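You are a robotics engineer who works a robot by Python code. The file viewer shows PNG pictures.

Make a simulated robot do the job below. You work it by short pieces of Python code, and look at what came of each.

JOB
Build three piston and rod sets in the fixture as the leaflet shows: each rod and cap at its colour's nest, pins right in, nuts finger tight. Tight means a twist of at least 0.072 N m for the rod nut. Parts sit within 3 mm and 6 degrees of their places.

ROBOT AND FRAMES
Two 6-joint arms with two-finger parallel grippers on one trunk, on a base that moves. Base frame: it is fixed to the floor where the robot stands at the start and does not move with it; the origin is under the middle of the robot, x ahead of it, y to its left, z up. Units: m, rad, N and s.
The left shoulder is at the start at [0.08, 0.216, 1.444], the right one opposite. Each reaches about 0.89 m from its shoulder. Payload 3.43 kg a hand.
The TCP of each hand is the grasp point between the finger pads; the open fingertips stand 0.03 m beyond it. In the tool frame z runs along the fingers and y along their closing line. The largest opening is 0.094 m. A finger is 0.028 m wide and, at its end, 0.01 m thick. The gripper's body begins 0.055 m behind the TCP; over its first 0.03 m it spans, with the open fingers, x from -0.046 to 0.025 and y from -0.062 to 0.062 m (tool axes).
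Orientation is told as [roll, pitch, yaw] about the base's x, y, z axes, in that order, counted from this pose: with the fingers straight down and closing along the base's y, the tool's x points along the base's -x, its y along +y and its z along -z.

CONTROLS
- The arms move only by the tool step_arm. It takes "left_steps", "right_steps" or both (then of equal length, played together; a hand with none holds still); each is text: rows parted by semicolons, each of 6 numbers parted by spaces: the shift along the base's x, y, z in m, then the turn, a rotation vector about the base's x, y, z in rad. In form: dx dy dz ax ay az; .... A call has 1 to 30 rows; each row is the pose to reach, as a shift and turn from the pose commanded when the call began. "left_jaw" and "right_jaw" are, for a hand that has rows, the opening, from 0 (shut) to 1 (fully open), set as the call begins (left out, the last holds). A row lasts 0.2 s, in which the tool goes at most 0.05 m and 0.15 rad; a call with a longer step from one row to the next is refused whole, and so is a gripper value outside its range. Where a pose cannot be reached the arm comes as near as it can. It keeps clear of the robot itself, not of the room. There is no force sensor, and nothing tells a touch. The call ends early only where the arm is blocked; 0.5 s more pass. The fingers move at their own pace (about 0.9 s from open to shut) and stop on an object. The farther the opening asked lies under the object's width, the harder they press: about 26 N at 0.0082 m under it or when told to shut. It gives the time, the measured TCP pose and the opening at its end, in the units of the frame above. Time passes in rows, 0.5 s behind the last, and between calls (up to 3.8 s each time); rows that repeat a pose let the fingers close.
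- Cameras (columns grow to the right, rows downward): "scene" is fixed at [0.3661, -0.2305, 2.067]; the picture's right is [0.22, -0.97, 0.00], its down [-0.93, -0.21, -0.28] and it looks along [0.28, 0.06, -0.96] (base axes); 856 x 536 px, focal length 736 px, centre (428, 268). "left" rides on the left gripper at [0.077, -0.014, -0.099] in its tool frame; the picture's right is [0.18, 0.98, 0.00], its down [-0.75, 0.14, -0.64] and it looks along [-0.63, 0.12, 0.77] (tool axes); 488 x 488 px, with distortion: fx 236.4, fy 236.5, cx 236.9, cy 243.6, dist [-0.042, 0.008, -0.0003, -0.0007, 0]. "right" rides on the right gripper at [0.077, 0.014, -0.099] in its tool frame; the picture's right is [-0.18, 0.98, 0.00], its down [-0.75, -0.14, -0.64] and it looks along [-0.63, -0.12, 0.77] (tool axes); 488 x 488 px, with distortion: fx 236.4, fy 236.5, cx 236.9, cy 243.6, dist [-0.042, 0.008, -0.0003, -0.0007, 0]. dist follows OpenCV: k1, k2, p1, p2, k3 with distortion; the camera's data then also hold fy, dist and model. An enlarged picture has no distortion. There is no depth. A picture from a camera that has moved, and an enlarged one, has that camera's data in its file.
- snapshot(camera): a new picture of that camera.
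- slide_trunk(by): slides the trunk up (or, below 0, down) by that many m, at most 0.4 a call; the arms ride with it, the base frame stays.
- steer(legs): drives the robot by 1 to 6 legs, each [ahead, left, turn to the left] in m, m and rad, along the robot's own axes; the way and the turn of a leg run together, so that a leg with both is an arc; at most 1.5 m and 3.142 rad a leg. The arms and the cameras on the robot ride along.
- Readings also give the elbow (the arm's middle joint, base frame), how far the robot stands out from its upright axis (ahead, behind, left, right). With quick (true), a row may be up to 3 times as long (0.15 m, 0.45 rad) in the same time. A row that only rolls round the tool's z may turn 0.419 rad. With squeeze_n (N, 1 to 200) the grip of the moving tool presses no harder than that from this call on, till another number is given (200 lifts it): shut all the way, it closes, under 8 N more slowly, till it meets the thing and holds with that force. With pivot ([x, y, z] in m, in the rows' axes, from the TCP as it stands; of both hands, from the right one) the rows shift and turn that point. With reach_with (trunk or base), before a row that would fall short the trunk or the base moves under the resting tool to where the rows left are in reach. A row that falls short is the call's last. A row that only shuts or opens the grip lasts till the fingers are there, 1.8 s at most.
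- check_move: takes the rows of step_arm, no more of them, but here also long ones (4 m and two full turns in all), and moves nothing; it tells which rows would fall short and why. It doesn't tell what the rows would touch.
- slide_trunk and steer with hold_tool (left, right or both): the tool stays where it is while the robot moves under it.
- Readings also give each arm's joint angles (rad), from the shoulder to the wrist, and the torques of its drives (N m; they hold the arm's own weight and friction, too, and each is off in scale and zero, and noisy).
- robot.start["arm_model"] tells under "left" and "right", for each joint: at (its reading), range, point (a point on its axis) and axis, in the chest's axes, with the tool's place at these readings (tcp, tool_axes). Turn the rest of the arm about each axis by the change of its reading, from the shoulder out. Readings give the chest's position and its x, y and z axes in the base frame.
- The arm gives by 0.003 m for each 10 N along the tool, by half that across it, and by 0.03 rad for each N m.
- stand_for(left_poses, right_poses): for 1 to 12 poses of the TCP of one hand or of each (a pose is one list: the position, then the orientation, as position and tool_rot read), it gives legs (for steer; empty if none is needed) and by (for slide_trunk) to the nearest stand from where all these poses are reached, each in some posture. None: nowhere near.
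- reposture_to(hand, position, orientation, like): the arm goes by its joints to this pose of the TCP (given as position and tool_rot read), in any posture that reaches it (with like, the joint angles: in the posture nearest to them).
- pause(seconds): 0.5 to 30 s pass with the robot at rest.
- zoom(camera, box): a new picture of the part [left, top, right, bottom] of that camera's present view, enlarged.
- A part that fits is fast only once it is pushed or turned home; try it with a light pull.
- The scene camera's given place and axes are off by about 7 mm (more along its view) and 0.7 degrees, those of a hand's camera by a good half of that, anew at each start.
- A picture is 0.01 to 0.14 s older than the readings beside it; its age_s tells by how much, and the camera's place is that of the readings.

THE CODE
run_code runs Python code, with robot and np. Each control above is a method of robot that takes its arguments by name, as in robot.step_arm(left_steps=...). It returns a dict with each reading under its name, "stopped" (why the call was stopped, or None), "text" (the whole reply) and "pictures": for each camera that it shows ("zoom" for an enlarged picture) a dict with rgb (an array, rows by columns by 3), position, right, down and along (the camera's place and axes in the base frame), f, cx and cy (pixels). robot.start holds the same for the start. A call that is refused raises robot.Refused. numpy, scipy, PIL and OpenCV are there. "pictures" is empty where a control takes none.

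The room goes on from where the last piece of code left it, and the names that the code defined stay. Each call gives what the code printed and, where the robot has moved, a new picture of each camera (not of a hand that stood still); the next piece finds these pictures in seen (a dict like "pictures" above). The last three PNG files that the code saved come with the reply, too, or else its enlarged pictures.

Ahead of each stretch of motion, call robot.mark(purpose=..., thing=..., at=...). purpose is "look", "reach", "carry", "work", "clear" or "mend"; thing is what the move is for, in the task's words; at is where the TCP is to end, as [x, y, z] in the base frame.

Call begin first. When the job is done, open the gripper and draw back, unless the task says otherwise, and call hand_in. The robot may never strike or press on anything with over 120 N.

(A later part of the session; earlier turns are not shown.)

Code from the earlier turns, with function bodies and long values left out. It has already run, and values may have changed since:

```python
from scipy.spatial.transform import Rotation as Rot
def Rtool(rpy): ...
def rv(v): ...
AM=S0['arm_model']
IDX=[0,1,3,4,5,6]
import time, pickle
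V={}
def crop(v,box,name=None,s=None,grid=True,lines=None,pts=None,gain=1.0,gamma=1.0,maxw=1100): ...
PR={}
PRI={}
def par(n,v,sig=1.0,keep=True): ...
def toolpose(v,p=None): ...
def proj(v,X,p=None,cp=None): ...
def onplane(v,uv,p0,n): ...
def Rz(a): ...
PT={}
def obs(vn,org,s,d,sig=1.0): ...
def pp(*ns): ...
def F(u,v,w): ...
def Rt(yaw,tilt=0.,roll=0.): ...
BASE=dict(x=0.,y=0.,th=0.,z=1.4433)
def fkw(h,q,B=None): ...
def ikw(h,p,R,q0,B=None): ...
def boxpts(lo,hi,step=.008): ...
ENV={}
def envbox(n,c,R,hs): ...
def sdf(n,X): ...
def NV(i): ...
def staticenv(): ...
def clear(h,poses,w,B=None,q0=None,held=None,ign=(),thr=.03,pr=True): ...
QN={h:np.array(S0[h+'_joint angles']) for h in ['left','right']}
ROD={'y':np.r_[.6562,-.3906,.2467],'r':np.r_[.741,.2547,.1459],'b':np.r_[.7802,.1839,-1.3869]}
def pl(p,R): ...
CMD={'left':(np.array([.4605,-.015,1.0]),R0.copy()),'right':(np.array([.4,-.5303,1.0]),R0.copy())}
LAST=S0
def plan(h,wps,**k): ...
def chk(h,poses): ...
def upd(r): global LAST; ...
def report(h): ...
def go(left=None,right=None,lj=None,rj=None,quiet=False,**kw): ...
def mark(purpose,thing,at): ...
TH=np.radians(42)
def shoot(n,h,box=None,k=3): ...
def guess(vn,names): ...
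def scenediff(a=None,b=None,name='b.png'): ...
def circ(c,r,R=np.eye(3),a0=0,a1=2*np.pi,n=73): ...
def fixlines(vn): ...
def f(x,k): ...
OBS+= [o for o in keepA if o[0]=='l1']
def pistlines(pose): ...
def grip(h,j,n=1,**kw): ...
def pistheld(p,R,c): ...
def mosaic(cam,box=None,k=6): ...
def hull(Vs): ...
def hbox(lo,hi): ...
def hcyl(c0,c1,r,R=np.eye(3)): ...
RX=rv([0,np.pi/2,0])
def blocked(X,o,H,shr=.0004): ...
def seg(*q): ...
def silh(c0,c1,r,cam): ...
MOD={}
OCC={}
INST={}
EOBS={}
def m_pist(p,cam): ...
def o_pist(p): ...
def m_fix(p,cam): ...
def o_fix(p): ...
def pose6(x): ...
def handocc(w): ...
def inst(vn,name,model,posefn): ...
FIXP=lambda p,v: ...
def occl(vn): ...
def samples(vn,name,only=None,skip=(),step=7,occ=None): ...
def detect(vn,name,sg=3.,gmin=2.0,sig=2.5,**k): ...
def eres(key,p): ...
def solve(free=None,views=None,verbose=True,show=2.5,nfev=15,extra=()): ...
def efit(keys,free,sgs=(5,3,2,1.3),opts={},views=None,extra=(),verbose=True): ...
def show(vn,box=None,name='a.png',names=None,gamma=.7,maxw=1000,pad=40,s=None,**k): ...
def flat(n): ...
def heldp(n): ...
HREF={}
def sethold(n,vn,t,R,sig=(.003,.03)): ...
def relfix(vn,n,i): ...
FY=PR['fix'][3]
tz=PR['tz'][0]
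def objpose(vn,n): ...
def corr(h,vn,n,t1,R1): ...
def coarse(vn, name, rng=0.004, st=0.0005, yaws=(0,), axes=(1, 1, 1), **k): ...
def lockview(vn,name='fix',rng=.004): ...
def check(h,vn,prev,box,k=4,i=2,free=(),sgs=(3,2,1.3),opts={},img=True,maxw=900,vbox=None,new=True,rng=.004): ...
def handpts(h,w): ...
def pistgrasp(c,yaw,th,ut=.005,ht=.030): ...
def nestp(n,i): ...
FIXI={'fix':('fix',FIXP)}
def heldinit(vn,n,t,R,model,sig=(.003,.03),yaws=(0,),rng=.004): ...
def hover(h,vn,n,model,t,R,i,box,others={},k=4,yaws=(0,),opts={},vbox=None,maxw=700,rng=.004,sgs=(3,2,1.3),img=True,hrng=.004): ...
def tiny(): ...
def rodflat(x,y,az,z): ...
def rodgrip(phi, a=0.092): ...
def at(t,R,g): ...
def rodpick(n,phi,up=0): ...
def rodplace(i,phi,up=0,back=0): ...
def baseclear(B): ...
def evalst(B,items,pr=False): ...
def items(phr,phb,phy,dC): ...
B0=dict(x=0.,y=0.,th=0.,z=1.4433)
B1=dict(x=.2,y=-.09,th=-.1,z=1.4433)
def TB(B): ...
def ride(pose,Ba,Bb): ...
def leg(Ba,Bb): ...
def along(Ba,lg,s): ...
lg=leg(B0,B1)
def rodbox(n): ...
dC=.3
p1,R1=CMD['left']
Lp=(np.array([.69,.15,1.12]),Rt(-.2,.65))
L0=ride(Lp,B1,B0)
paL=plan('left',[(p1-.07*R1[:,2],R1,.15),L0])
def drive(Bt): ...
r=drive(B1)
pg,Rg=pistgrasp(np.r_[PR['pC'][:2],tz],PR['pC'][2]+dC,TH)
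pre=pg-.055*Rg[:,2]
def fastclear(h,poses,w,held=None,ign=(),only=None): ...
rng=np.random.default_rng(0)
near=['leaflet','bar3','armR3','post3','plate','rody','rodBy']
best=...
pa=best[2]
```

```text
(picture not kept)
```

```python
mark('reach','piston',pg); go(right=pa,rj=1)
shoot('r2','right',[120,60,380,270],4); INST['r2']=dict(pC=('pist',flat('pC')))
b=lockview('r2','pC',.005); print(b)
efit([('r2','pC')],['v_r2'],sgs=(3,2,1.3)); t,R=toolpose('r2'); print(((t-CMD['right'][0])*1000).round(1),(Rot.from_matrix(R@CMD['right'][1].T).as_rotvec()*1000).round(1))
show('r2',None,'a.png',maxw=800,pad=100)
```

```text
right t 31.6 stop None pos [0.845, -0.1109, 0.9536] err mm [ 2.8 -2.2 -0.5] rot mrad [-3. -0.  4.] w 0.0944 chest [0.1994, -0.0908, 1.4431]
r2 camera-derived tcp err [ 3.  -0.5 -1.2] [-2.8 -0.3  5.9]
(np.float64(2.0923100060392303), array([ 0.001 ,  0.003 , -0.0005]), 0)
('r2', 'pC') 1048 med 0.34; 
[ 2.3 -3.3 -0.7] [-4.2  2.9  5. ]
a.png origin 687 298 scale 1.039
at 32 s; pictures: scene, right, a.png
```

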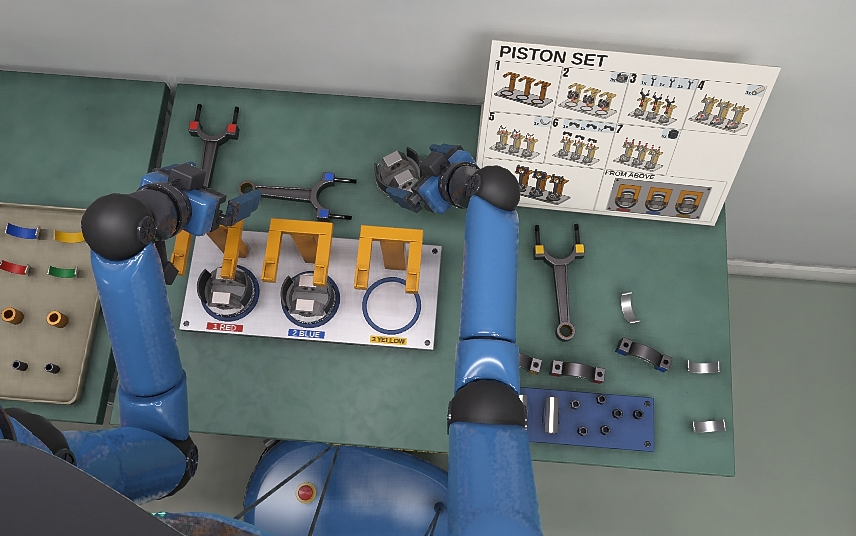

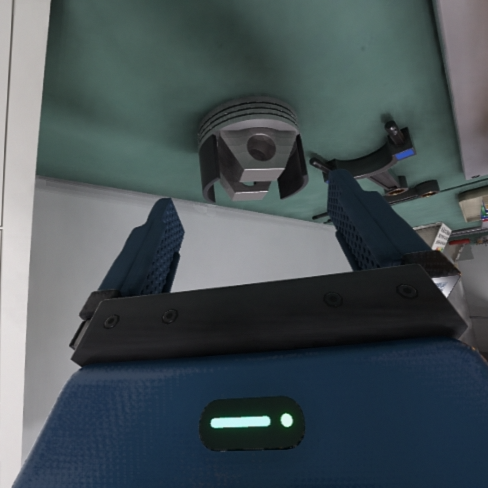

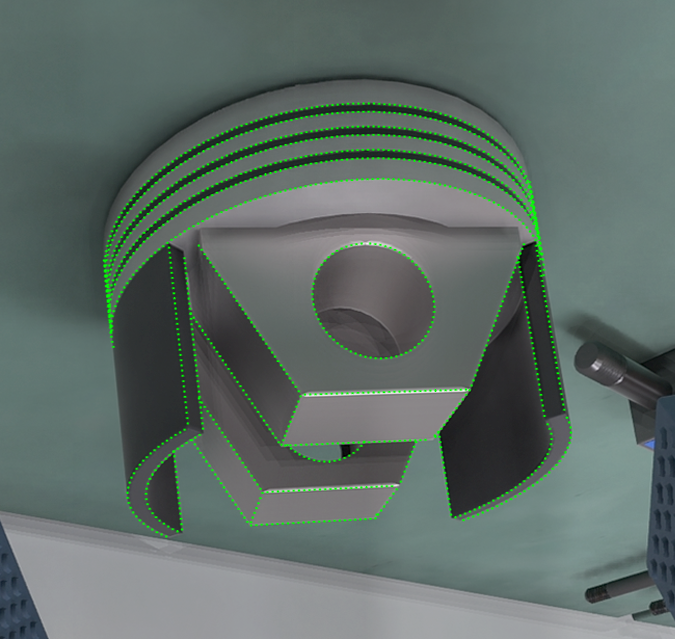

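```python
def rebias(h,vn,fr=1.,rot=0.):
    t,R=toolpose(vn); p0,Q0=V[vn]['cmd'][h]; p,Q=CMD[h]
    CMD[h]=(p+fr*(t-p0),rv(rot*Rot.from_matrix(R@Q0.T).as_rotvec())@Q)
rebias('right','r2',1.,.5)
mark('reach','piston',pg); go(right=plan('right',[(pg,Rg,.1)],smooth=.4),quiet=True); grip('right',0)
del ENV['pC']; held=pistheld(pg,Rg,np.r_[PR['pC'][:2],tz])
ph,Rh=pistgrasp(F(0,NV(3),.008),FY+dC,TH)
def optpath(h,mk,x0,sd,w,held=None,ign=(),sl=slice(2,-2),cap=.025,n=200,lam=.0003,only=None):
    best=(-9,np.array(x0,float))
    for it in range(n):
        x=best[1]+(rng.normal(size=len(x0))*sd*rng.choice([1,.4]) if it else 0); pa=mk(x)
        c=min(fastclear(h,pa[sl],w,held,ign,only),cap)-lam*len(pa)-.002*np.linalg.norm(np.diff([p for p,R in pa],axis=0),axis=1).sum()
        if c>best[0]: best=(c,x,pa)
    print(round(best[0]+lam*len(best[2]),4),best[1],len(best[2])); return best[2]
mk=lambda x:plan('right',[(pg+[-.008,-.012,.045],Rg,.1),(x[:3],Rt(x[3],TH),.18),(x[4:7],Rt(x[7],TH),.2),(x[8:11],Rt(FY+dC,TH),.18),(F(-.075,NV(3)-.012,.070),Rh,.15),(ph+[0,0,.004],Rh,.1),(ph,Rh,.05)])
pa=optpath('right',mk,[.79,-.20,.97,.8,.60,-.24,.97,.5,.545,-.17,.96],np.array([.01,.01,.008,.05]*2+[.008,.008,.005]),.08,held,ign=('table','plate','wall'),sl=slice(3,-5),n=150)
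clear('right',pa,.08,held=held,thr=.035); chk('right',pa); tiny()
```

```text
right t 34.3 stop None pos [0.8628, -0.0763, 0.9126] err mm [ 1.9  0.7 -0.6] rot mrad [-2.  0. -3.] w 0.0816 chest [0.1994, -0.0907, 1.4431]
0.0239 [ 0.7914 -0.2277  0.9864  0.9317  0.5712 -0.2215  0.9844  0.3504  0.5701 -0.1666  0.9633] 21
right ik err 0.0 q end [-0.62 -0.2   1.9  -0.06 -0.98  0.1 ] max dq 0.17 lim margin [1.21 0.73 0.36 2.2  0.66 1.88]
   held-table 4@0, body-armR3 7@20, held-plate 8@20, body-armL3 21@19, held-post3 22@20, finger-bar3 24@4, finger-table 25@0, body-bar3 25@2, finger-armR3 27@10, held-leaflet 27@5, finger-plate 29@20, held-parts 30@13, finger-leaflet 30@5, held-rodBb 34@0
every row is in reach
at 34 s; pictures: scene, right, t.png
```

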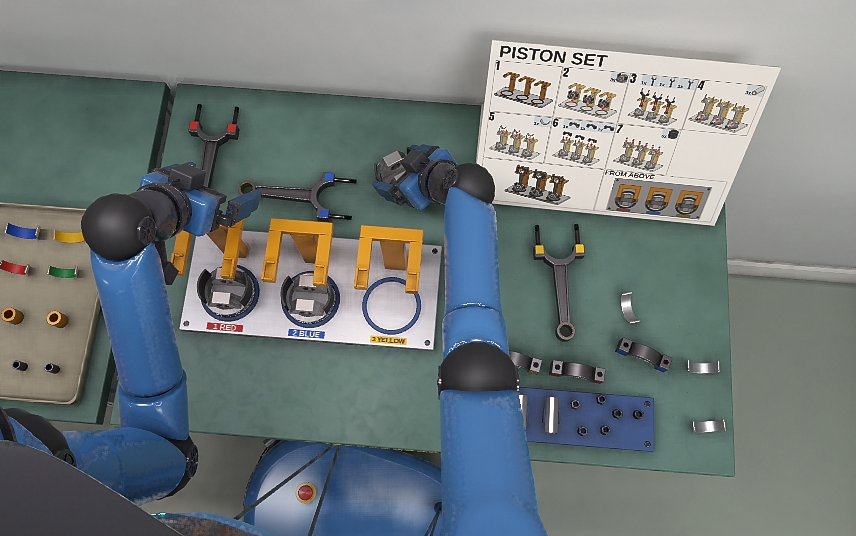

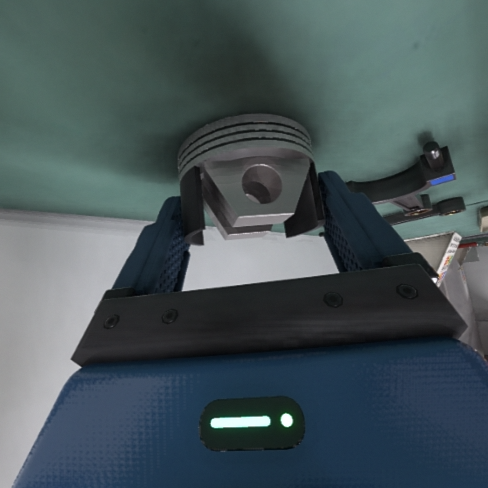

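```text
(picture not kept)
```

```python
t,R=toolpose('l1')
def ontool(vn,org,s,uv,ax,val): return ((onplane(vn,np.array(org)+np.array(uv)/s,t+R[:,ax]*val,R[:,ax])-t)@R*1000).round(1)
print('bump',[ontool('s1',(950,1950),.85,u,0,-.046) for u in[(385,507),(497,503),(360,585),(490,582)]])
print('blue',[ontool('s1',(950,1950),.85,u,0,-.027) for u in[(268,620),(615,600),(248,685),(597,668)]])
print('blue back',[ontool('s1',(950,1950),.85,u,2,-.105) for u in[(248,685),(597,668),(275,800),(620,797)]])
HP=handpts('right',.08); X=HP['body'][0]; d=sdf('armR3',X@Rh.T+ph); print(X[d.argmin()],d.min()); tiny()
```

```text
bump [array([-46. ,  14.3, -59.7]), array([-46. , -15.7, -61. ]), array([-46. ,  14.5, -92.5]), array([-46. , -19.4, -94.6])]
blue [array([-27. ,  44.1, -80. ]), array([-27. , -47.3, -80.8]), array([ -27. ,   43.5, -106.1]), array([ -27. ,  -46.4, -108.1])]
blue back [array([ -26.1,   43.9, -105. ]), array([ -24.5,  -45.7, -105. ]), array([  12. ,   43.2, -105. ]), array([  18.3,  -46.2, -105. ])]
[-0.047  -0.021  -0.0682] 0.006778664064325888
at 34 s; pictures: t.png
```

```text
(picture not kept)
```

```python
mark('carry','piston',ph); go(right=pa)
hover('right','r3','hC','pist',F(0,NV(3),.007),Rz(FY),3,[110,50,400,270],{'P2':('pist',nestp('P2',2))},yaws=(-.04,-.02,0,.02,.04),vbox=[450,200,1600,1050],maxw=900,rng=.005)
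```

```text
right t 39.0 stop None pos [0.6255, -0.1091, 0.9352] err mm [0.1 3.4 0.5] rot mrad [-3.  3. -2.] w 0.0816 chest [0.1996, -0.0908, 1.4431]
r3 camera-derived tcp err [-0.2  3.8 -0.6] [-2.1  0.4 -1.3]
(np.float64(2.1090927417551804), array([0.0005, 0.0015, 0.0025]), 0)
('r3', 'fix') 537 med 0.43; ('r3', 'P2') 238 med 0.28; ('r3', 'held') 1264 med 0.24; 
true tcp err [0.2 1.5 0.2] [-1.1  2.6 -4.8]
held vs nest [1.24 1.59 9.35] [-0.1  -0.11 -0.16]
a.png origin 450 200 scale 0.7826
at 39 s; pictures: scene, right, a.png
```

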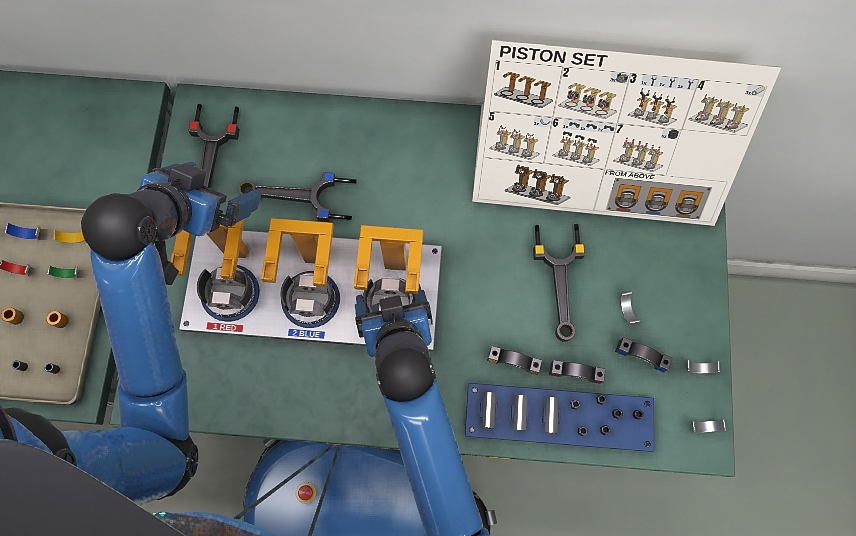

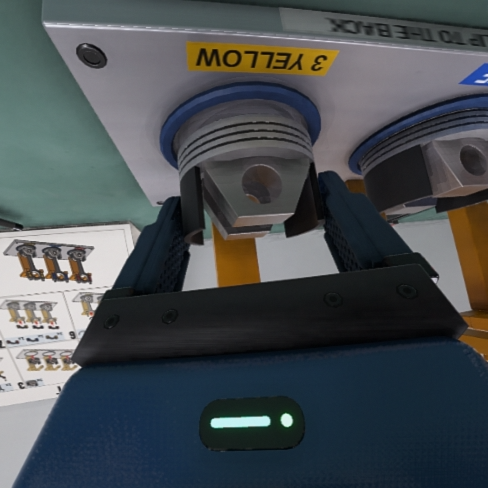

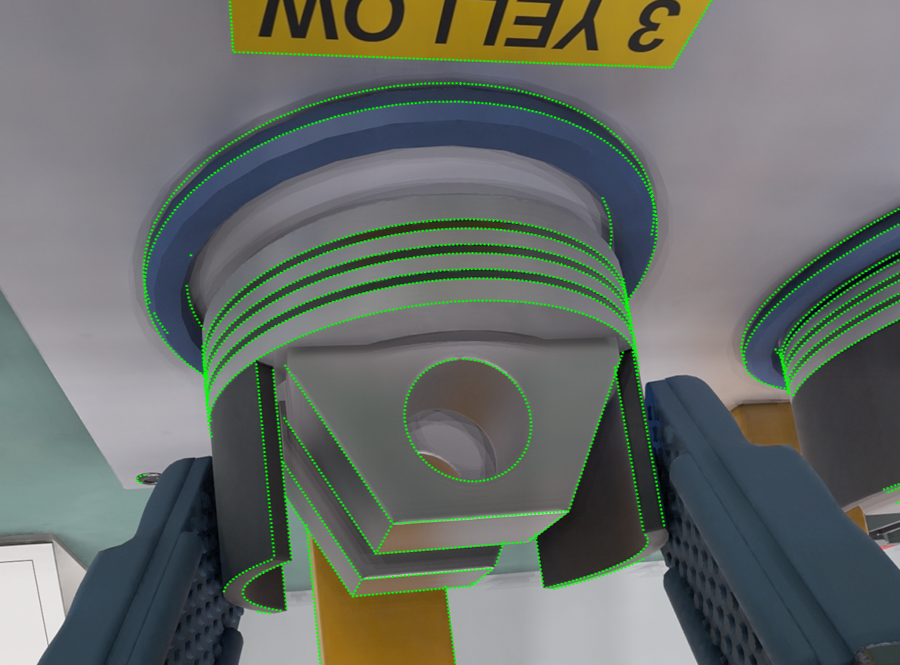

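```python
p1,R1=corr('right','r3','held',F(0,NV(3),-.0006),Rz(FY))
mark('carry','piston',p1)
go(right=plan('right',[(p1+[0,0,.006],R1,.015),(p1,R1,.02)],smooth=.3))
par('hC2',PR['hC'],[.003]*3+[.03]*3); HREF['hC2']=HREF['hC']
check('right','r4',dict(FIXI,held=('pist',heldp('hC2'))),[130,60,370,250],i=3,free=['hC2'],img=False)
a,b=relfix('r4','held',3)
if a[2]<.0012 and np.linalg.norm(a[:2])<.0013:
    mark('clear','piston',p1); grip('right',1)
    check('right','r5',dict(FIXI,P3=('pist',nestp('P3',3))),[130,60,370,250],free=['P3'],img=False); print(PR['P3']*1000)
tiny()
```

```text
right t 40.3 stop None pos [0.6263, -0.1119, 0.9256] err mm [1.7 2.4 0.9] rot mrad [-1. -1. -2.] w 0.0816 chest [0.1999, -0.0909, 1.4431]
r4 camera-derived tcp err [0.4 4.4 0.7] [-1.1 -1.1 -4.5]
('r4', 'fix') 530 med 0.45; ('r4', 'held') 1254 med 0.27; 
true tcp err [0.6 1.1 1.1] [-0.6  1.2 -7.4]
held vs nest [ 0.45 -0.53  0.32] [ 0.02 -0.09 -0.14]
right t 41.3 stop None pos [0.6259, -0.1122, 0.9252] err mm [1.3 2.1 0.5] rot mrad [-1. -1. -2.] w 0.0941 chest [0.1992, -0.0907, 1.4431]
r5 camera-derived tcp err [0.  4.1 0.3] [-1.2 -1.6 -4.5]
('r5', 'fix') 513 med 0.41; ('r5', 'P3') 1270 med 0.29; 
true tcp err [0.2 0.8 0.7] [-0.7  0.7 -7.5]
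[ 0.3239 -0.5959  0.3186  0.5233 -1.2243 -1.6451]
at 41 s; pictures: scene, right, t.png
```

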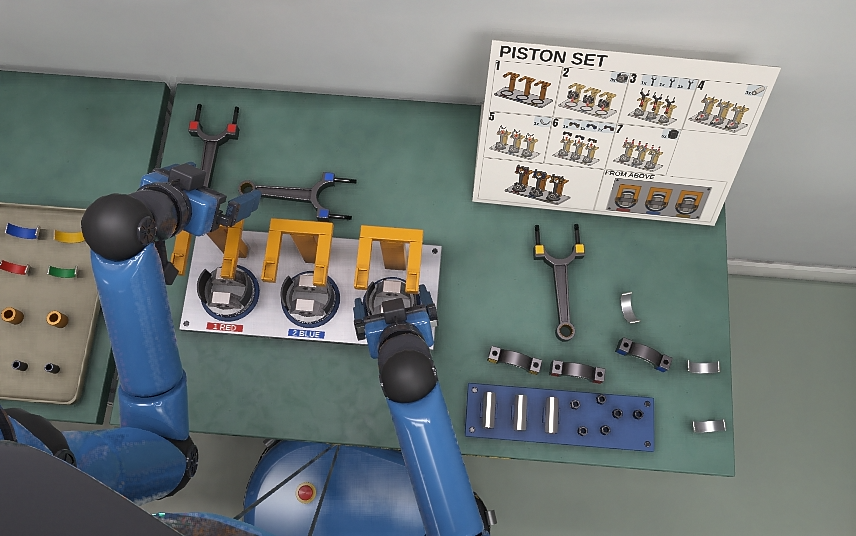

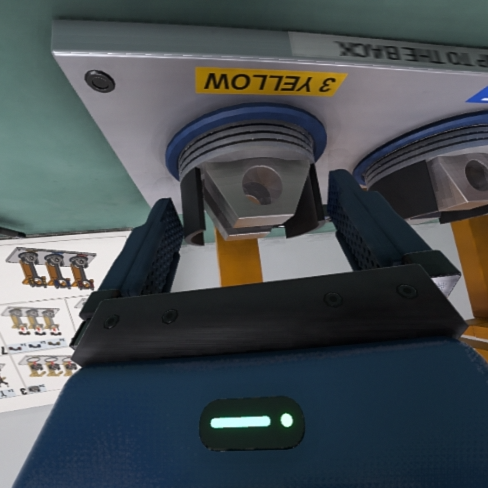

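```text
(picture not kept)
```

```python
envbox('n3',F(0,NV(3),.0245),np.eye(3),[.041,.0245])
par('rd',[.1470,.1275,.0415,.0100,.0252,.1122,.0114],[.001,.001,.0005,.001,.0005,.001,.001]) # split, shoulder, half width, half thick, saddle r, neck z, neck half width
par('rs',[.0147,.0101,.0100,.0104,.0079,.0072],[.0005,.0005,.001,.0005,.0005,.001])        # small end R, bore, half thick, shank hw top, hw bottom, half thick
par('rst',[.0338,.0039,.1870],[.0005,.0003,.001]); par('rsq',[.0270,.0402,.1315,.1455],.001)
def yz(x,q): q=np.array(q,float); return np.c_[np.full(len(q),x),q]
def m_rod(p,cam):
    L,sh,W,T,Rs,nz,nw=p['rd']; Re,rb,Te,w1,w0,Ts=p['rs']; sy,sr,sz=p['rst']; a,b,c,d=p['rsq']; C={}
    t=np.linspace(0,np.pi,25); arc=np.c_[Rs*np.cos(t),L-Rs*np.sin(t)]
    for f,x in[('F',-1),('B',1)]:
        C['arc'+f]=yz(x*T,arc)
        for s in(1,-1):
            C[f'out{f}{s}']=yz(x*T,[[s*Rs,L],[s*W,L],[s*W,sh],[s*.0253,sh],[s*nw,nz],[0,nz]])
            C[f'shank{f}{s}']=yz(x*Ts,[[s*w1,nz-.001],[s*w0,.0135]])
            C[f'sq{f}{s}']=yz(x*(T+.0001),[[s*a,c],[s*b,c],[s*b,d],[s*a,d],[s*a,c]])
        C['eye'+f]=circ([x*Te,0,0],Re,RX,n=49); C['bore'+f]=circ([x*Te,0,0],rb,RX,n=49)
    for s in(1,-1):
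        for k,(y,z) in enumerate([(W,L),(W,sh),(Rs,L)]): C[f'ed{s}{k}']=seg([-T,s*y,z],[T,s*y,z])
        for k,x in enumerate(silh([0,s*sy,L+.001],[0,s*sy,sz-.002],sr,cam)): C[f'stud{s}{k}']=x
        C[f'stop{s}']=circ([0,s*sy,sz],sr-.0009,n=17)
    for k,x in enumerate(silh([-Te,0,0],[Te,0,0],Re,cam)): C[f'esil{k}']=x
    return C
def o_rod(p):
    L,sh,W,T,Rs,nz,nw=p['rd']; Re,rb,Te,w1,w0,Ts=p['rs']; sy,sr,sz=p['rst']
    ex=lambda T,q:hull(np.vstack([yz(T,q),yz(-T,q)]))
    H=[ex(Ts,[[w1,nz+.002],[-w1,nz+.002],[w0,.012],[-w0,.012]])]
    an=np.linspace(0,2*np.pi,13)
    for a0,a1 in zip(an[:-1],an[1:]): H.append(ex(Te,[[r*np.cos(a),r*np.sin(a)] for r in(rb+.0004,Re) for a in(a0-.05,(a0+a1)/2,a1+.05)]))
    for s in(1,-1):
        H+=[hbox([-T,s*Rs,sh],[T,s*W,L]),hcyl([0,s*sy,L-.002],[0,s*sy,sz],sr),ex(T,[[s*.0253,sh],[s*nw,nz],[-s*.002,nz],[-s*.002,L-Rs],[s*Rs*.38,L-Rs*.925],[s*Rs*.707,L-Rs*.707]]),ex(T,[[s*Rs*.65,L-Rs*.76],[s*.022,sh-.003],[s*.028,sh+.001],[s*.028,L-.002],[s*Rs,L-.002],[s*Rs*.925,L-Rs*.38]])]
    return H
MOD['rod']=m_rod;OCC['rod']=o_rod
for n in 'ybr':
    par('R'+n,ROD[n],[.005,.005,.05])
def rodp(n): return lambda p,v:rodflat(*p['R'+n],p['tz'][0]+p['rd'][3])
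for n in 'ybr': inst('s0','R'+n,'rod',rodp(n))
INST['l12']=dict(FIXI,Rb=('rod',rodp('b')),Rr=('rod',rodp('r')),pC=('pist',flat('pC')))
inst('l1','Rb','rod',rodp('b')); inst('l1','Rr','rod',rodp('r')); inst('l8','Rb','rod',rodp('b')); inst('l8','Rr','rod',rodp('r'))
lockview('l12'); lockview('l8','pB')
efit([('l12','fix'),('l12','pC'),('l8','fix'),('l8','pB')],['v_l12','v_l8'],sgs=(3,2,1.3))
kr=[('s0','Ry'),('s0','Rb'),('s0','Rr'),('l12','Rb'),('l12','Rr'),('l1','Rb'),('l1','Rr'),('l8','Rb'),('l8','Rr')]
efit(kr,['Ry','Rb','Rr','rd','rs','rst','rsq'],sgs=(4,3,2,1.3)); pp('Ry','Rb','Rr','rd','rs','rst','rsq')
show('s0',[1080,580,2200,1360],'a.png',names=['Rb','Rr'],maxw=1120,gamma=.8)
show('l12',[330,0,1600,620],'b.png',maxw=1270,gamma=.8)
```

```text
('l12', 'fix') 979 med 0.62; ('l12', 'pC') 269 med 0.51; ('l8', 'fix') 299 med 0.34; ('l8', 'pB') 1079 med 0.31; 
s0 pts rms 0.82 [('pB0L', [-2.1, 3.5]), ('pC1L', [-2.1, -2.5])]; l1 pts rms 0.93 [('Ttmu', [0.1, 4.7]), ('Ttmd', [0.3, -5.4])]; ('s0', 'fix') 2462 med 0.29; ('l1', 'fix') 811 med 0.33; ('l1', 'pA') 914 med 0.25; ('l1', 'pB') 630 med 0.2; ('s0', 'pB') 390 med 0.89; ('s0', 'pC') 769 med 0.43; ('l12', 'fix') 979 med 0.62; ('l12', 'pC') 269 med 0.51; ('l8', 'fix') 299 med 0.34; ('l8', 'pB') 1079 med 0.31; ('s0', 'Ry') 554 med 0.43; ('s0', 'Rb') 270 med 0.67; ('s0', 'Rr') 519 med 0.34; ('l12', 'Rb') 55 med 1.77; ('l12', 'Rr') 202 med 1.07; ('l1', 'Rb') 75 med 0.87; ('l1', 'Rr') 75 med 0.52; ('l8', 'Rb') 116 med 1.22; ('l8', 'Rr') 70 med 0.98; 
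Ry [ 0.6595 -0.3931  0.2463] +- [0.0001 0.0001 0.0007]
Rb [ 0.7851  0.1856 -1.3934] +- [0.0001 0.0001 0.0012]
Rr [0.7458 0.2572 0.1442] +- [0.0001 0.0001 0.0007]
rd [0.1471 0.1278 0.0416 0.0098 0.0253 0.1128 0.0123] +- [0.0001 0.0001 0.0001 0.0001 0.0001 0.0002 0.0003]
rs [0.0146 0.0103 0.0093 0.0109 0.0078 0.0064] +- [0.0001 0.0001 0.0001 0.0001 0.0001 0.0001]
rst [0.0338 0.0037 0.1866] +- [0.0001 0.0001 0.0003]
rsq [0.0273 0.0404 0.1328 0.1469] +- [0.0002 0.0002 0.0002 0.0002]
a.png origin 1080 580 scale 1.0
b.png origin 330 0 scale 1.0
at 41 s; pictures: a.png, b.png
```

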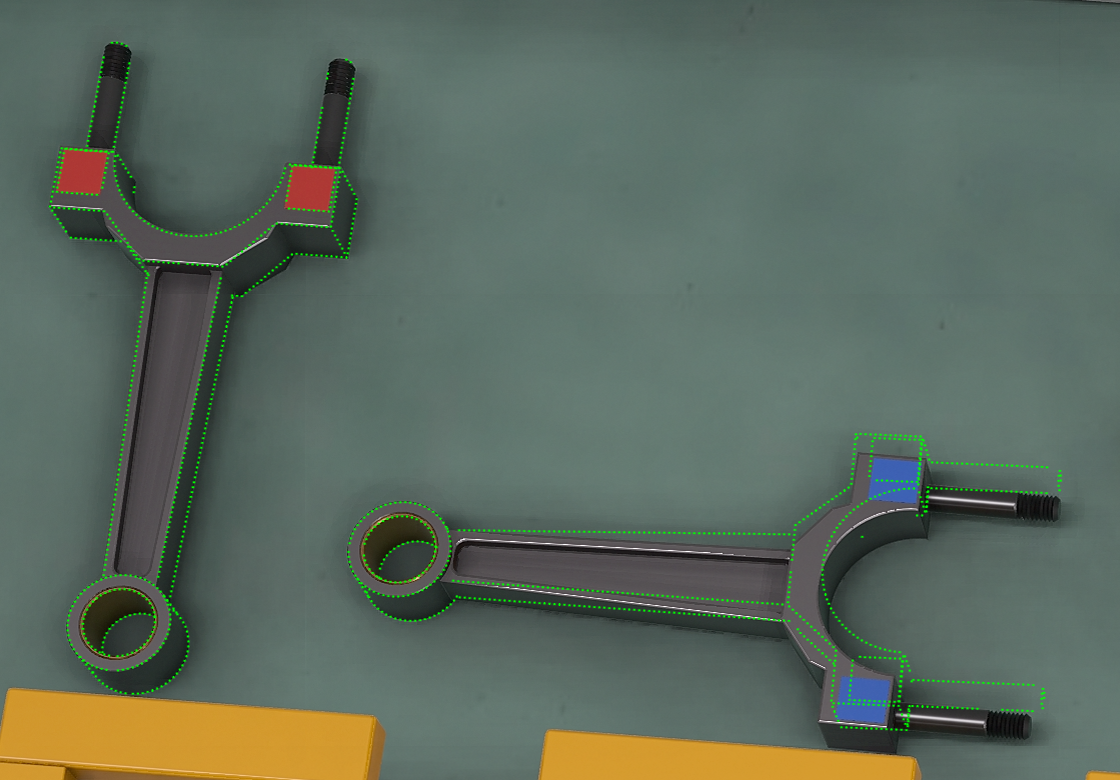

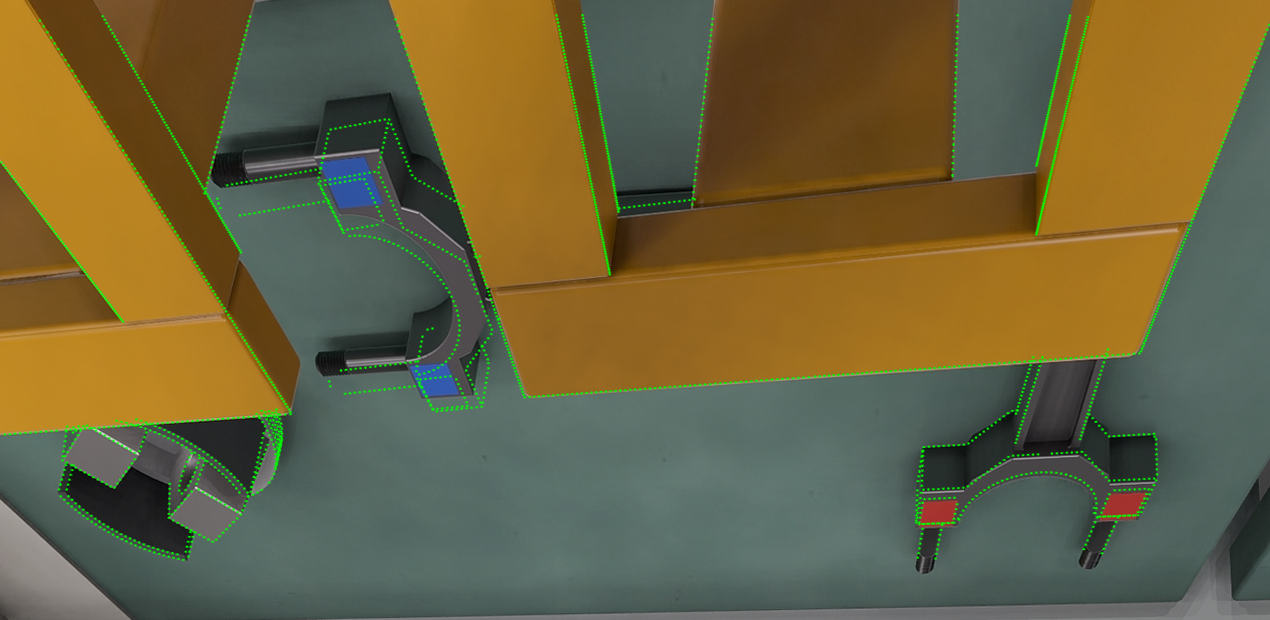

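```python
PR['Rb']=np.array([.7851,.1856,-1.437]); PRI['Rb']=(PR['Rb'].copy(),PRI['Rb'][1])
inst('r2','Rb','rod',rodp('b'))
efit([('s0','Rb')],['Rb'],sgs=(4,2),verbose=False)
kr+=[('r2','Rb')]
for k in kr[3:]: EOBS.pop(k,None)
efit(kr,['Ry','Rb','Rr','rd','rs','rst','rsq','v_l12','v_r2','v_l8'],sgs=(4,3),verbose=False)
for k in [('l5','held'),('l6','held'),('l6','fix'),('l10','held'),('l10','fix'),('r4','held'),('r4','fix')]: EOBS.pop(k,None)
OBS[:]=[o for o in OBS if not o[1].startswith('ThA') and not(o[1][0]=='p' and o[0]!='xx')]
allk=[k for k in EOBS]; allv={k[0] for k in allk}|{'r0','r1'}
t=time.time(); efit(allk,None,sgs=(2.5,1.5,1.2),views=allv); print(time.time()-t)
pp('c_scene','c_left','c_right','fix','pitch','fork','arm','tz','pdim','Ry','Rb','Rr','rd','rs','rst','rsq','P1','P2','P3','tray','v_r0','v_r1','v_r2','v_r3','v_r5','v_l12')
show('l12',[330,0,1600,620],'b.png',maxw=1000,gamma=.8)
```

```text
s0 pts rms 0.55 []; l0 pts rms 0.53 []; r0 pts rms 0.61 []; l1 pts rms 1.05 [('Ttmu', [-0.0, 3.8]), ('Ttmd', [0.1, -6.4])]; l5 pts rms 0.49 []; r1 pts rms 0.26 []; ('s0', 'fix') 2467 med 0.32; ('l0', 'fix') 267 med 0.25; ('l1', 'fix') 805 med 0.27; ('l3', 'fix') 119 med 0.4; ('l5', 'fix') 821 med 0.45; ('l1', 'pA') 910 med 0.24; ('l3', 'pA') 1195 med 0.19; ('s2', 'pA') 857 med 0.66; ('l0', 'pB') 943 med 0.31; ('l1', 'pB') 628 med 0.19; ('s0', 'pB') 400 med 0.67; ('s0', 'pC') 770 med 0.38; ('l0', 'pO') 876 med 0.43; ('l7', 'fix') 547 med 0.25; ('l7', 'P2') 1263 med 0.21; ('l9', 'fix') 466 med 0.25; ('l9', 'held') 1230 med 0.19; ('l11', 'fix') 472 med 0.25; ('l11', 'P1') 1265 med 0.21; ('r2', 'pC') 1042 med 0.27; ('r3', 'fix') 537 med 0.45; ('r3', 'P2') 237 med 0.24; ('r3', 'held') 1270 med 0.19; ('r5', 'fix') 515 med 0.43; ('r5', 'P3') 1256 med 0.22; ('l12', 'fix')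 982 med 0.34; ('l12', 'pC') 273 med 0.45; ('l8', 'fix') 300 med 0.35; ('l8', 'pB') 1076 med 0.26; ('s0', 'Ry') 558 med 0.49; ('s0', 'Rb') 533 med 0.44; ('s0', 'Rr') 523 med 0.37; ('l12', 'Rb') 270 med 0.77; ('l12', 'Rr') 235 med 0.48; ('l1', 'Rb') 95 med 0.9; ('l1', 'Rr') 79 med 0.53; ('l8', 'Rb') 149 med 0.73; ('l8', 'Rr') 70 med 0.45; ('r2', 'Rb') 77 med 0.77; 
12.905001163482666
c_scene [-0.0058 -0.0052  0.0118  0.0006  0.0039  0.0016] +- [0.0005 0.0011 0.0013 0.0007 0.0004 0.0009]
c_left [ 0.0013  0.0035 -0.0059 -0.0018  0.0062  0.0077] +- [0.0002 0.0004 0.0007 0.0007 0.0011 0.0007]
c_right [-0.0065  0.0027  0.0012  0.0036 -0.0081 -0.0083] +- [0.0002 0.0004 0.0007 0.0014 0.0013 0.0012]
fix [0.6198 0.0273 0.875  0.1421] +- [0.0007 0.0004 0.0005 0.0009]
pitch [0.1342] +- [0.0001]
fork [0.0809 0.062  0.0462 0.1574] +- [0.0001 0.0002 0.0001 0.0002]
arm [-0.0144  0.0279  0.0112] +- [0.0001 0.     0.0001]
tz [0.8609] +- [0.0006]
pdim [0.0408 0.0178 0.0307 0.0101 0.0495 0.6759 0.0372] +- [0.     0.0001 0.0001 0.     0.0001 0.0008 0.    ]
Ry [ 0.6597 -0.3925  0.2474] +- [0.0007 0.0005 0.0012]
Rb [ 0.7843  0.1863 -1.4404] +- [0.0008 0.0005 0.0012]
Rr [0.745  0.2574 0.1449] +- [0.0008 0.0005 0.0012]
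rd [0.1469 0.1275 0.0416 0.0102 0.0253 0.1126 0.0126] +- [0.0002 0.0002 0.0001 0.0001 0.0001 0.0002 0.0003]
rs [0.0147 0.0102 0.0092 0.0109 0.0077 0.0068] +- [0.0001 0.0001 0.0001 0.0001 0.0001 0.0001]
rst [0.0338 0.0038 0.1861] +- [0.0001 0.     0.0003]
rsq [0.0273 0.0405 0.1324 0.1466] +- [0.0001 0.0001 0.0002 0.0002]
P1 [ 0.0003  0.0003 -0.0005  0.0009 -0.0012  0.0036] +- [0.0001 0.0001 0.0002 0.0016 0.0021 0.0015]
P2 [-0.0008  0.0001 -0.0005  0.0011  0.0006 -0.0022] +- [0.0001 0.0001 0.0002 0.0011 0.0015 0.0014]
P3 [ 0.0004 -0.0006 -0.0003 -0.0001  0.0002 -0.0023] +- [0.0001 0.0001 0.0002 0.0013 0.002  0.0014]
tray [ 0.5236 -0.4089  0.8658  0.1415] +- [0.0007 0.0004 0.0013 0.0012]
v_r0 [ 0.0002  0.0003 -0.     -0.     -0.0002  0.0005] +- [0.0006 0.0005 0.0007 0.0014 0.0014 0.0014]
v_r1 [ 0.0002  0.0002 -0.     -0.0001 -0.0002  0.0001] +- [0.0006 0.0006 0.0007 0.0014 0.0015 0.0014]
v_r2 [-0.0011 -0.0019  0.0007  0.0011  0.0019 -0.0006] +- [0.0005 0.0006 0.0004 0.0016 0.0017 0.0018]
v_r3 [ 0.0007 -0.0016  0.0011  0.0001  0.0013 -0.0018] +- [0.0004 0.0004 0.0004 0.0014 0.0018 0.0015]
v_r5 [ 0.0003 -0.0026  0.0008 -0.0004  0.001  -0.0011] +- [0.0004 0.0004 0.0004 0.0015 0.0019 0.0016]
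v_l12 [-0.0008  0.0003 -0.0017 -0.0007  0.0016 -0.0013] +- [0.0004 0.0004 0.0004 0.0007 0.001  0.0008]
b.png origin 330 0 scale 0.7874
at 41 s; pictures: b.png
```

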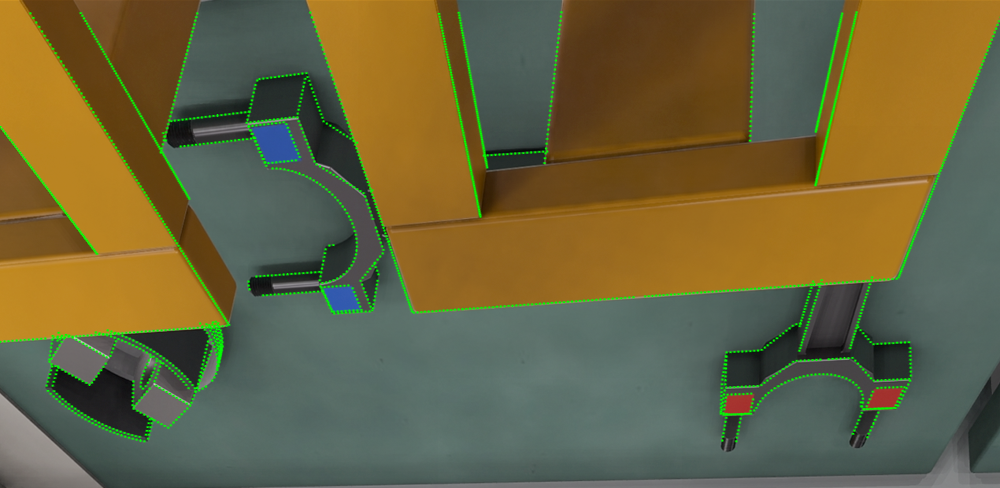

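```python
def purge(keep=()):
    for n,v in V.items():
        if n not in keep:
            for k in('sm','gx','gy','valid2'): v.pop(k,None)
purge()
FY=PR['fix'][3]; tz=PR['tz'][0]; staticenv()
for n in 'ybr': ROD[n]=PR['R'+n].copy(); rodbox(n)
t,R=toolpose('l1')
print('finger +y',[ontool('l1',(300,640),1.1,u,0,.0130) for u in[(1028,164),(1085,172),(1110,215),(1140,272),(1186,290),(1243,385),(1340,540),(1063,264),(1047,285)]])
print('finger -y',[ontool('l1',(300,640),1.1,u,0,.0130) for u in[(363,47),(290,48),(248,95),(228,131),(174,134),(115,215),(10,365)]])
print('top view',[ontool('s1',(950,1950),.85,u,0,-.0135) for u in[(674,394),(706,396),(708,448),(712,455),(700,500),(690,540),(654,452)]])
tiny()
```

```text
finger +y [array([13. , 47.7, 30. ]), array([13. , 56.8, 30.5]), array([13. , 56.9, 18.5]), array([13. , 56.5,  4.5]), array([13. , 61.9,  1.9]), array([ 13. ,  61.7, -16.7]), array([ 13. ,  62. , -39.7]), array([13. , 45.7,  3.5]), array([13., 42., -2.])]
finger -y [array([ 13. , -48. ,  31.7]), array([ 13. , -56.5,  27.8]), array([ 13. , -57.2,  13.4]), array([ 13. , -56.5,   4.2]), array([ 13. , -61.6,   1.7]), array([ 13. , -60.9, -15.3]), array([ 13. , -59.8, -38.6])]
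top view [array([-13.5, -47.7,  30. ]), array([-13.5, -57.3,  28. ]), array([-13.5, -60.7,   2.5]), array([-13.5, -62.3,  -0.9]), array([-13.5, -61.3, -21.6]), array([-13.5, -60.6, -39.4]), array([-13.5, -45.4,   2.2])]
at 41 s; pictures: t.png
```

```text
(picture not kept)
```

```python
def handpts(h,w):
    s=-1 if h=='left' else 1; out={}
    f=np.vstack([boxpts([-.0136,w/2,.004],[.0136,w/2+.010,.03],.004),boxpts([-.0145,w/2-.002,-.055],[.0145,w/2+.015,.004],.005),boxpts([-.016,w/2,-.078],[.016,w/2+.020,-.045],.008)])
    out['finger']=(np.vstack([f,f*[1,-1,1]]),0)
    out['body']=(np.vstack([boxpts([-.026,-.05,-.085],[.025,.05,-.055]),boxpts([-.046,-.02,-.095],[-.02,.02,-.057]),boxpts([-.029,-.05,-.11],[.029,.05,-.078])]),0)
    out['flange']=(np.array([[0,0,z] for z in np.linspace(-.135,-.205,6)]),.042)
    out['cam']=(np.array([[.085,s*.015,-.108]]),.021)
    return out
def handocc(w):
    H=[hbox([-.026,-.056,-.09],[.0245,.056,-.0545]),hbox([-.048,-.021,-.096],[0,.021,-.055]),hbox([-.03,-.052,-.112],[.03,.052,-.075]),hcyl([0,0,-.11],[0,0,-.25],.043)]
    for s in(1,-1): H+=[hbox([-.0145,s*(w/2-.0005),0],[.0145,s*(w/2+.0112),.031]),hbox([-.0155,s*(w/2-.003),-.045],[.0155,s*(w/2+.016),.006]),hbox([-.018,s*(w/2-.003),-.08],[.018,s*(w/2+.022),-.04])]
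    return H
PHI=dict(b=.22,y=.28,r=.10)
rebias('right','r5',1.,0); rebias('left','l12',1.,0)
pb,Rb=rodpick('b',PHI['b']); preb=pb-.05*Rb[:,2]; py,Ry=rodpick('y',PHI['y']); prey=py-.05*Ry[:,2]
paL=plan('left',[(np.array([.79,.10,1.08]),Rt(-1.15,.05)),(preb,Rb,.13)]); p1,R1=CMD['right']
paR=plan('right',[(p1-.07*R1[:,2],R1,.15),(np.array([.62,-.30,1.0]),Rt(.33,.3)),(prey+[0,0,.015],Ry),(prey,Ry,.1)])
clear('left',paL,.094,thr=.035); clear('right',paR,.094,thr=.035); chk('left',paL+[(pb,Rb)]); chk('right',paR+[(py,Ry)]); print(len(paL),len(paR))
clear('left',[(pb,Rb)],.045,thr=.04); clear('right',[(py,Ry)],.045,thr=.04); tiny()
```

```text
left ik err 0.0224 q end [-0.06  0.46  1.26 -0.22 -1.78 -1.32] max dq 0.1 lim margin [1.56 1.14 0.17 2.61 0.   1.68]
   elbow-armL2 26@16, finger-bar2 30@6, finger-rodBb 32@16, finger-armL2 32@5, finger-post2 34@13
right ik err 0.0 q end [-0.03  0.67  0.89 -0.09 -1.82 -0.33] max dq 0.27 lim margin [1.25 0.85 0.38 2.75 0.06 2.66]
   finger-n3 6@0, body-armR3 15@0, finger-plate 24@0, body-armL3 29@0, finger-rodBy 32@14
left hand would fall short: row 7, 8, 9, 10, 11, 12 (row 7: joint 5 at its end (1 is at the shoulder); short by 0.011 m and 0.122 rad; another posture of the arm reaches the last pose; with reach_with the robot looks for a place from which the rows are in reach)
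every row is in reach
17 15
left ik err 0.0 q end [-0.04  0.46  1.11 -0.21 -1.63 -1.31] max dq  lim margin [1.83 1.61 1.08 2.65 0.38 1.7 ]
   finger-table 3@0, finger-rodBb 4@0, finger-rodb 7@0, elbow-armL2 11@0, elbow-armR1 20@0, fore-armL2 22@0, fore-bar2 27@0, fore-post2 28@0, fore-armR1 33@0, finger-plate 39@0
right ik err 0.0 q end [-0.02  0.65  0.76 -0.09 -1.68 -0.32] max dq  lim margin [1.84 1.51 0.73 2.77 0.32 2.68]
   finger-rodBy 3@0, finger-table 3@0, finger-rody 7@0
at 41 s; pictures: scene, t.png
```

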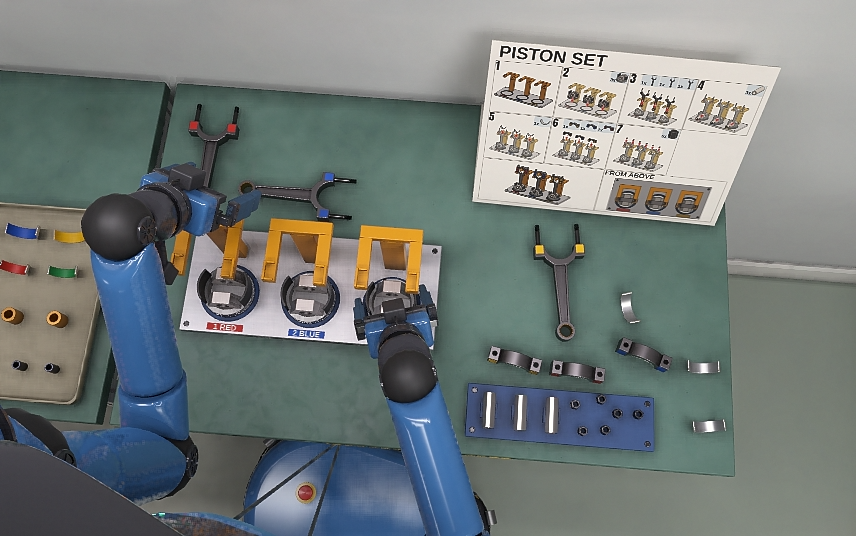

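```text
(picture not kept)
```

```python
def armfast(h,p,R,B=None):
    B=B or BASE; S=np.array([B['x'],B['y'],B['z']])+Rz(B['th'])@[.0797,.2157*(1 if h=='left' else -1),0]
    Wc=p-.205*R[:,2]; d=Wc-S; r=np.hypot(d[0],d[1]); e=np.array([d[0]/r,d[1]/r,0]); D=np.hypot(r,d[2]); L1,L2=.3643,.3196
    Dc=min(D,L1+L2-1e-5); a=np.arccos((L1**2+Dc**2-L2**2)/(2*L1*Dc)); el=np.arctan2(d[2],r)-a
    E=S+L1*(e*np.cos(el)+[0,0,np.sin(el)]); f=Wc-E; ef=np.arctan2(f[2],f@e)+.116; fd=e*np.cos(ef)+[0,0,np.sin(ef)]
    q2=el+np.pi/2-.102; q4=ef+np.pi/2-q2
    return dict(S=S,E=E,W=Wc,fd=fd,q2=q2,q4=q4,q6=np.arccos(np.clip(fd@R[:,2],-1,1)),reach=L1+L2-D)
def armscore(h,poses,B=None,ign=('table','wall','plate','tray','parts'),q6min=.25):
    A=[armfast(h,p,R,B) for p,R in poses]
    X=np.vstack([np.vstack([np.linspace(a['W']-.215*a['fd'],a['W'],10),np.linspace(a['E'],a['W']-.215*a['fd'],4)]) for a in A]); r=np.tile(np.r_[[.036]*10,np.linspace(.052,.04,4)],len(A))
    c=min((sdf(n,X)-r).min() for n in ENV if n not in ign)
    m=min(min(2.007-a['q6'],2.565-a['q4'],a['q2']+1.15,a['q6']-q6min+.12,a['reach']*20+.05) for a in A)
    return c,m
def optpath(h,mk,x0,sd,w,held=None,ign=(),sl=slice(2,-2),cap=.025,n=200,lam=.0003,only=None,B=None):
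    best=(-9,np.array(x0,float))
    for it in range(n):
        x=best[1]+(rng.normal(size=len(x0))*sd*rng.choice([1,.4])*(rng.random(len(x0))<.6) if it else 0); pa=mk(x); ca,m=armscore(h,pa[sl],B)
        c0=min(fastclear(h,pa[sl],w,held,ign,only),ca,cap)+.3*min(m-.1,0)
        c=c0-lam*len(pa)-.004*np.linalg.norm(np.diff([p for p,R in pa],axis=0),axis=1).sum()
        if c>best[0]: best=(c,x,pa,c0,m)
    print('clr',round(best[3],4),'margin',round(best[4],2),best[1].round(3).tolist(),len(best[2])); return best[2]
def Rq(yaw,tilt,beta): return rv([0,-beta,0])@Rt(yaw,tilt)
def clear(h,poses,w,B=None,q0=None,held=None,ign=(),thr=.03,pr=True):
    q=np.array(q0 if q0 is not None else QN[h]); res={}; HP=handpts(h,w); worst=0; qs=[]
    if held is not None: HP['held']=(held,0)
    for k,(p,R) in enumerate(poses):
        q,e=ikw(h,p,R,q,B); worst=max(worst,e); qs.append(q); pts=fkw(h,q,B)[2]
        G={n:(X@R.T+p,r) for n,(X,r) in HP.items()}
        G['fore']=(np.linspace(pts[4],pts[5],25),.036); G['elbow']=(np.linspace(pts[3],pts[4],8),np.linspace(.052,.04,8)); G['upper']=(np.linspace(pts[1],pts[3],20),.05)
        for n,(X,r) in G.items():
            for en in ENV:
                if en in ign: continue
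                d=(sdf(en,X)-r).min()
                if d<thr and d<res.get((n,en),(9,))[0]: res[(n,en)]=(d,k)
    if pr:
        print(h,'ik err',round(worst,4),'q end',q.round(2)[IDX],'max dq',np.abs(np.diff(qs,axis=0)).max().round(2) if len(qs)>1 else '', 'lim margin',np.min([np.minimum(x-np.array(AM[h]['range'])[:,0],np.array(AM[h]['range'])[:,1]-x)[IDX] for x in qs],0).round(2))
        print('  ',', '.join(f'{a}-{b} {d*1000:.0f}@{k}' for (a,b),(d,k) in sorted(res.items(),key=lambda x:x[1][0])))
    return qs
GA=.088
def rodpick(n,phi,up=0): p,R=at(*rodflat(*ROD[n],tz+.010),rodgrip(phi,GA)); return p+[0,0,up],R
def rodplace(i,phi,up=0,back=0): return at(F(-back,NV(i),.0300+up),Rz(FY),rodgrip(phi,GA))
pb,Rb=rodpick('b',PHI['b']); preb=pb-.05*Rb[:,2]; py,Ry=rodpick('y',PHI['y']); prey=py-.05*Ry[:,2]
print(armfast('left',pb,Rb),ikw('left',pb,Rb,QN['left']))
paL=optpath('left',lambda x:plan('left',[(x[:3],Rq(*x[3:6])),(preb,Rb,.15)]),[.80,.10,1.07,-1.0,0,.3],np.array([.01]*3+[.08]*3),.094,sl=slice(1,-1),n=120)
paR=optpath('right',lambda x:plan('right',[(p1-.07*R1[:,2],R1,.15),(x[:3],Rt(*x[3:5])),(prey,Ry,.15)]),[.68,-.33,.99,.3,.15],np.array([.01]*3+[.08]*2),.094,sl=slice(4,-1),n=100)
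clear('left',paL,.094,thr=.035); clear('right',paR,.094,thr=.035); chk('left',paL+[(pb,Rb)]); chk('right',paR+[(py,Ry)])
clear('left',[(pb,Rb)],.045,thr=.04); tiny()
```

```text
{'S': array([0.2973, 0.1167, 1.4433]), 'E': array([0.4877, 0.0912, 1.1338]), 'W': array([0.8023, 0.0491, 1.0963]), 'fd': array([ 0.9912, -0.1326, -0.0014]), 'q2': np.float64(0.4533885162946386), 'q4': np.float64(1.1159872010173895), 'q6': np.float64(1.6262648727493294), 'reach': np.float64(0.06747973074578639)} (array([-0.0331,  0.4531,  0.    ,  1.1159, -0.2127, -1.6261, -1.3133]), np.float64(1.799456250463435e-10))
clr 0.025 margin 0.12 [0.778, 0.116, 1.071, -0.877, 0.073, 0.271] 14
clr 0.025 margin 0.11 [0.698, -0.309, 0.984, 0.406, 0.128] 14
left ik err 0.0 q end [-0.05  0.46  1.26 -0.22 -1.78 -1.33] max dq 0.12 lim margin [1.57 1.14 0.18 2.62 0.12 1.68]
   finger-bar2 23@9, finger-post2 28@10, finger-armL2 31@3, finger-rodBb 32@13
right ik err 0.0 q end [-0.03  0.65  0.92 -0.09 -1.84 -0.33] max dq 0.23 lim margin [1.25 0.87 0.44 2.76 0.11 2.61]
   finger-n3 6@0, body-armR3 15@0, finger-plate 24@0, finger-armR3 25@5, body-armL3 29@0, finger-rodBy 32@13
every row is in reach
every row is in reach
left ik err 0.0 q end [-0.03  0.45  1.12 -0.21 -1.63 -1.31] max dq  lim margin [1.83 1.6  1.08 2.65 0.38 1.69]
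   finger-table 3@0, finger-rodb 7@0, finger-rodBb 8@0, elbow-armL2 21@0, fore-armL2 23@0, fore-bar2 28@0, fore-post2 29@0, elbow-armR1 29@0, fore-armR1 33@0, finger-plate 39@0
at 41 s; pictures: scene, t.png
```

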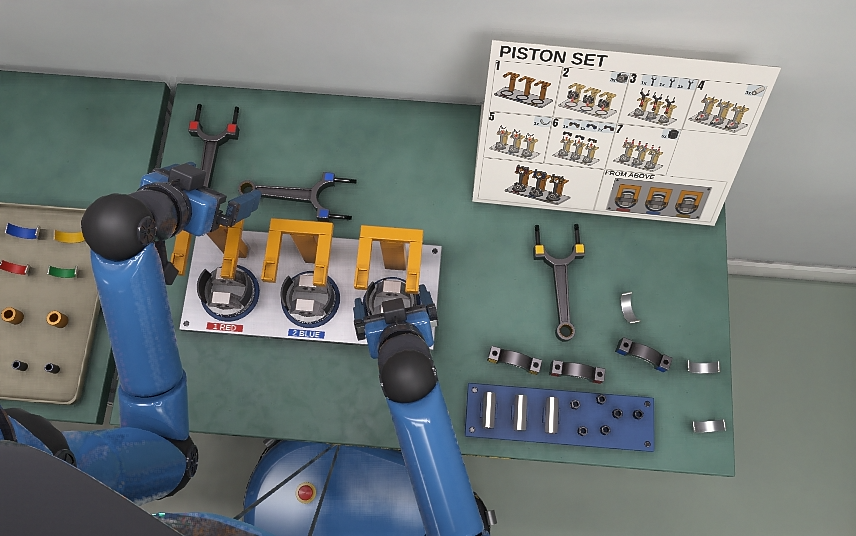

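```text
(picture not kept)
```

```python
mark('reach','blue rod and yellow rod',pb); go(left=paL,right=paR)
def look(h,vn,insts,lock,box,k=4,free=(),img='a.png',maxw=700,rng=.005,vbox=None,sgs=(3,2,1.3),opts={},pad=60):
    shoot(vn,h,box,k); INST[vn]=dict(insts); b=lockview(vn,lock,rng); print('lock',b)
    efit([(vn,n) for n in INST[vn]],['v_'+vn]+list(free),sgs=sgs,opts=opts); t,R=toolpose(vn)
    print('true tcp err',((t-CMD[h][0])*1000).round(1),(Rot.from_matrix(R@CMD[h][1].T).as_rotvec()*1000).round(1))
    if img: show(vn,vbox,img,maxw=maxw,pad=pad)
    purge()
look('left','l13',dict(Rb=('rod',rodp('b'))),'Rb',[130,30,350,280],img='a.png')
look('right','r6',dict(Ry=('rod',rodp('y'))),'Ry',[140,30,360,280],img='b.png')
```

```text
left t 44.6 stop None pos [0.7996, 0.0833, 0.9447] err mm [ 1.7  0.7 -0.4] rot mrad [-4. -2.  9.] w 0.094 chest [0.1989, -0.0909, 1.4431]
right t 44.6 stop None pos [0.765, -0.3641, 0.9438] err mm [-0.5  1.7 -0.9] rot mrad [-1. -2.  1.] w 0.0941 chest [0.1989, -0.0909, 1.4431]
l13 camera-derived tcp err [ 2.6 -0.2  1.3] [ 1.5 -3.2  6. ]
lock (np.float64(2.031084844402838), array([ 0.002 ,  0.0005, -0.0005]), 0)
('l13', 'Rb') 717 med 0.72; 
true tcp err [ 0.5 -0.8  1.9] [ 1.2 -2.1 10.1]
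a.png origin 631 44 scale 0.505
r6 camera-derived tcp err [-0.7  2.7 -0.4] [-1.9 -1.2 -0.3]
lock (np.float64(1.9889158168613608), array([ 0.001 , -0.0005, -0.001 ]), 0)
('r6', 'Ry') 729 med 0.76; 
true tcp err [-1.3  3.1  0.8] [-1.2  1.8 -5.1]
b.png origin 722 43 scale 0.4991
at 45 s; pictures: scene, right, left, a.png, b.png
```

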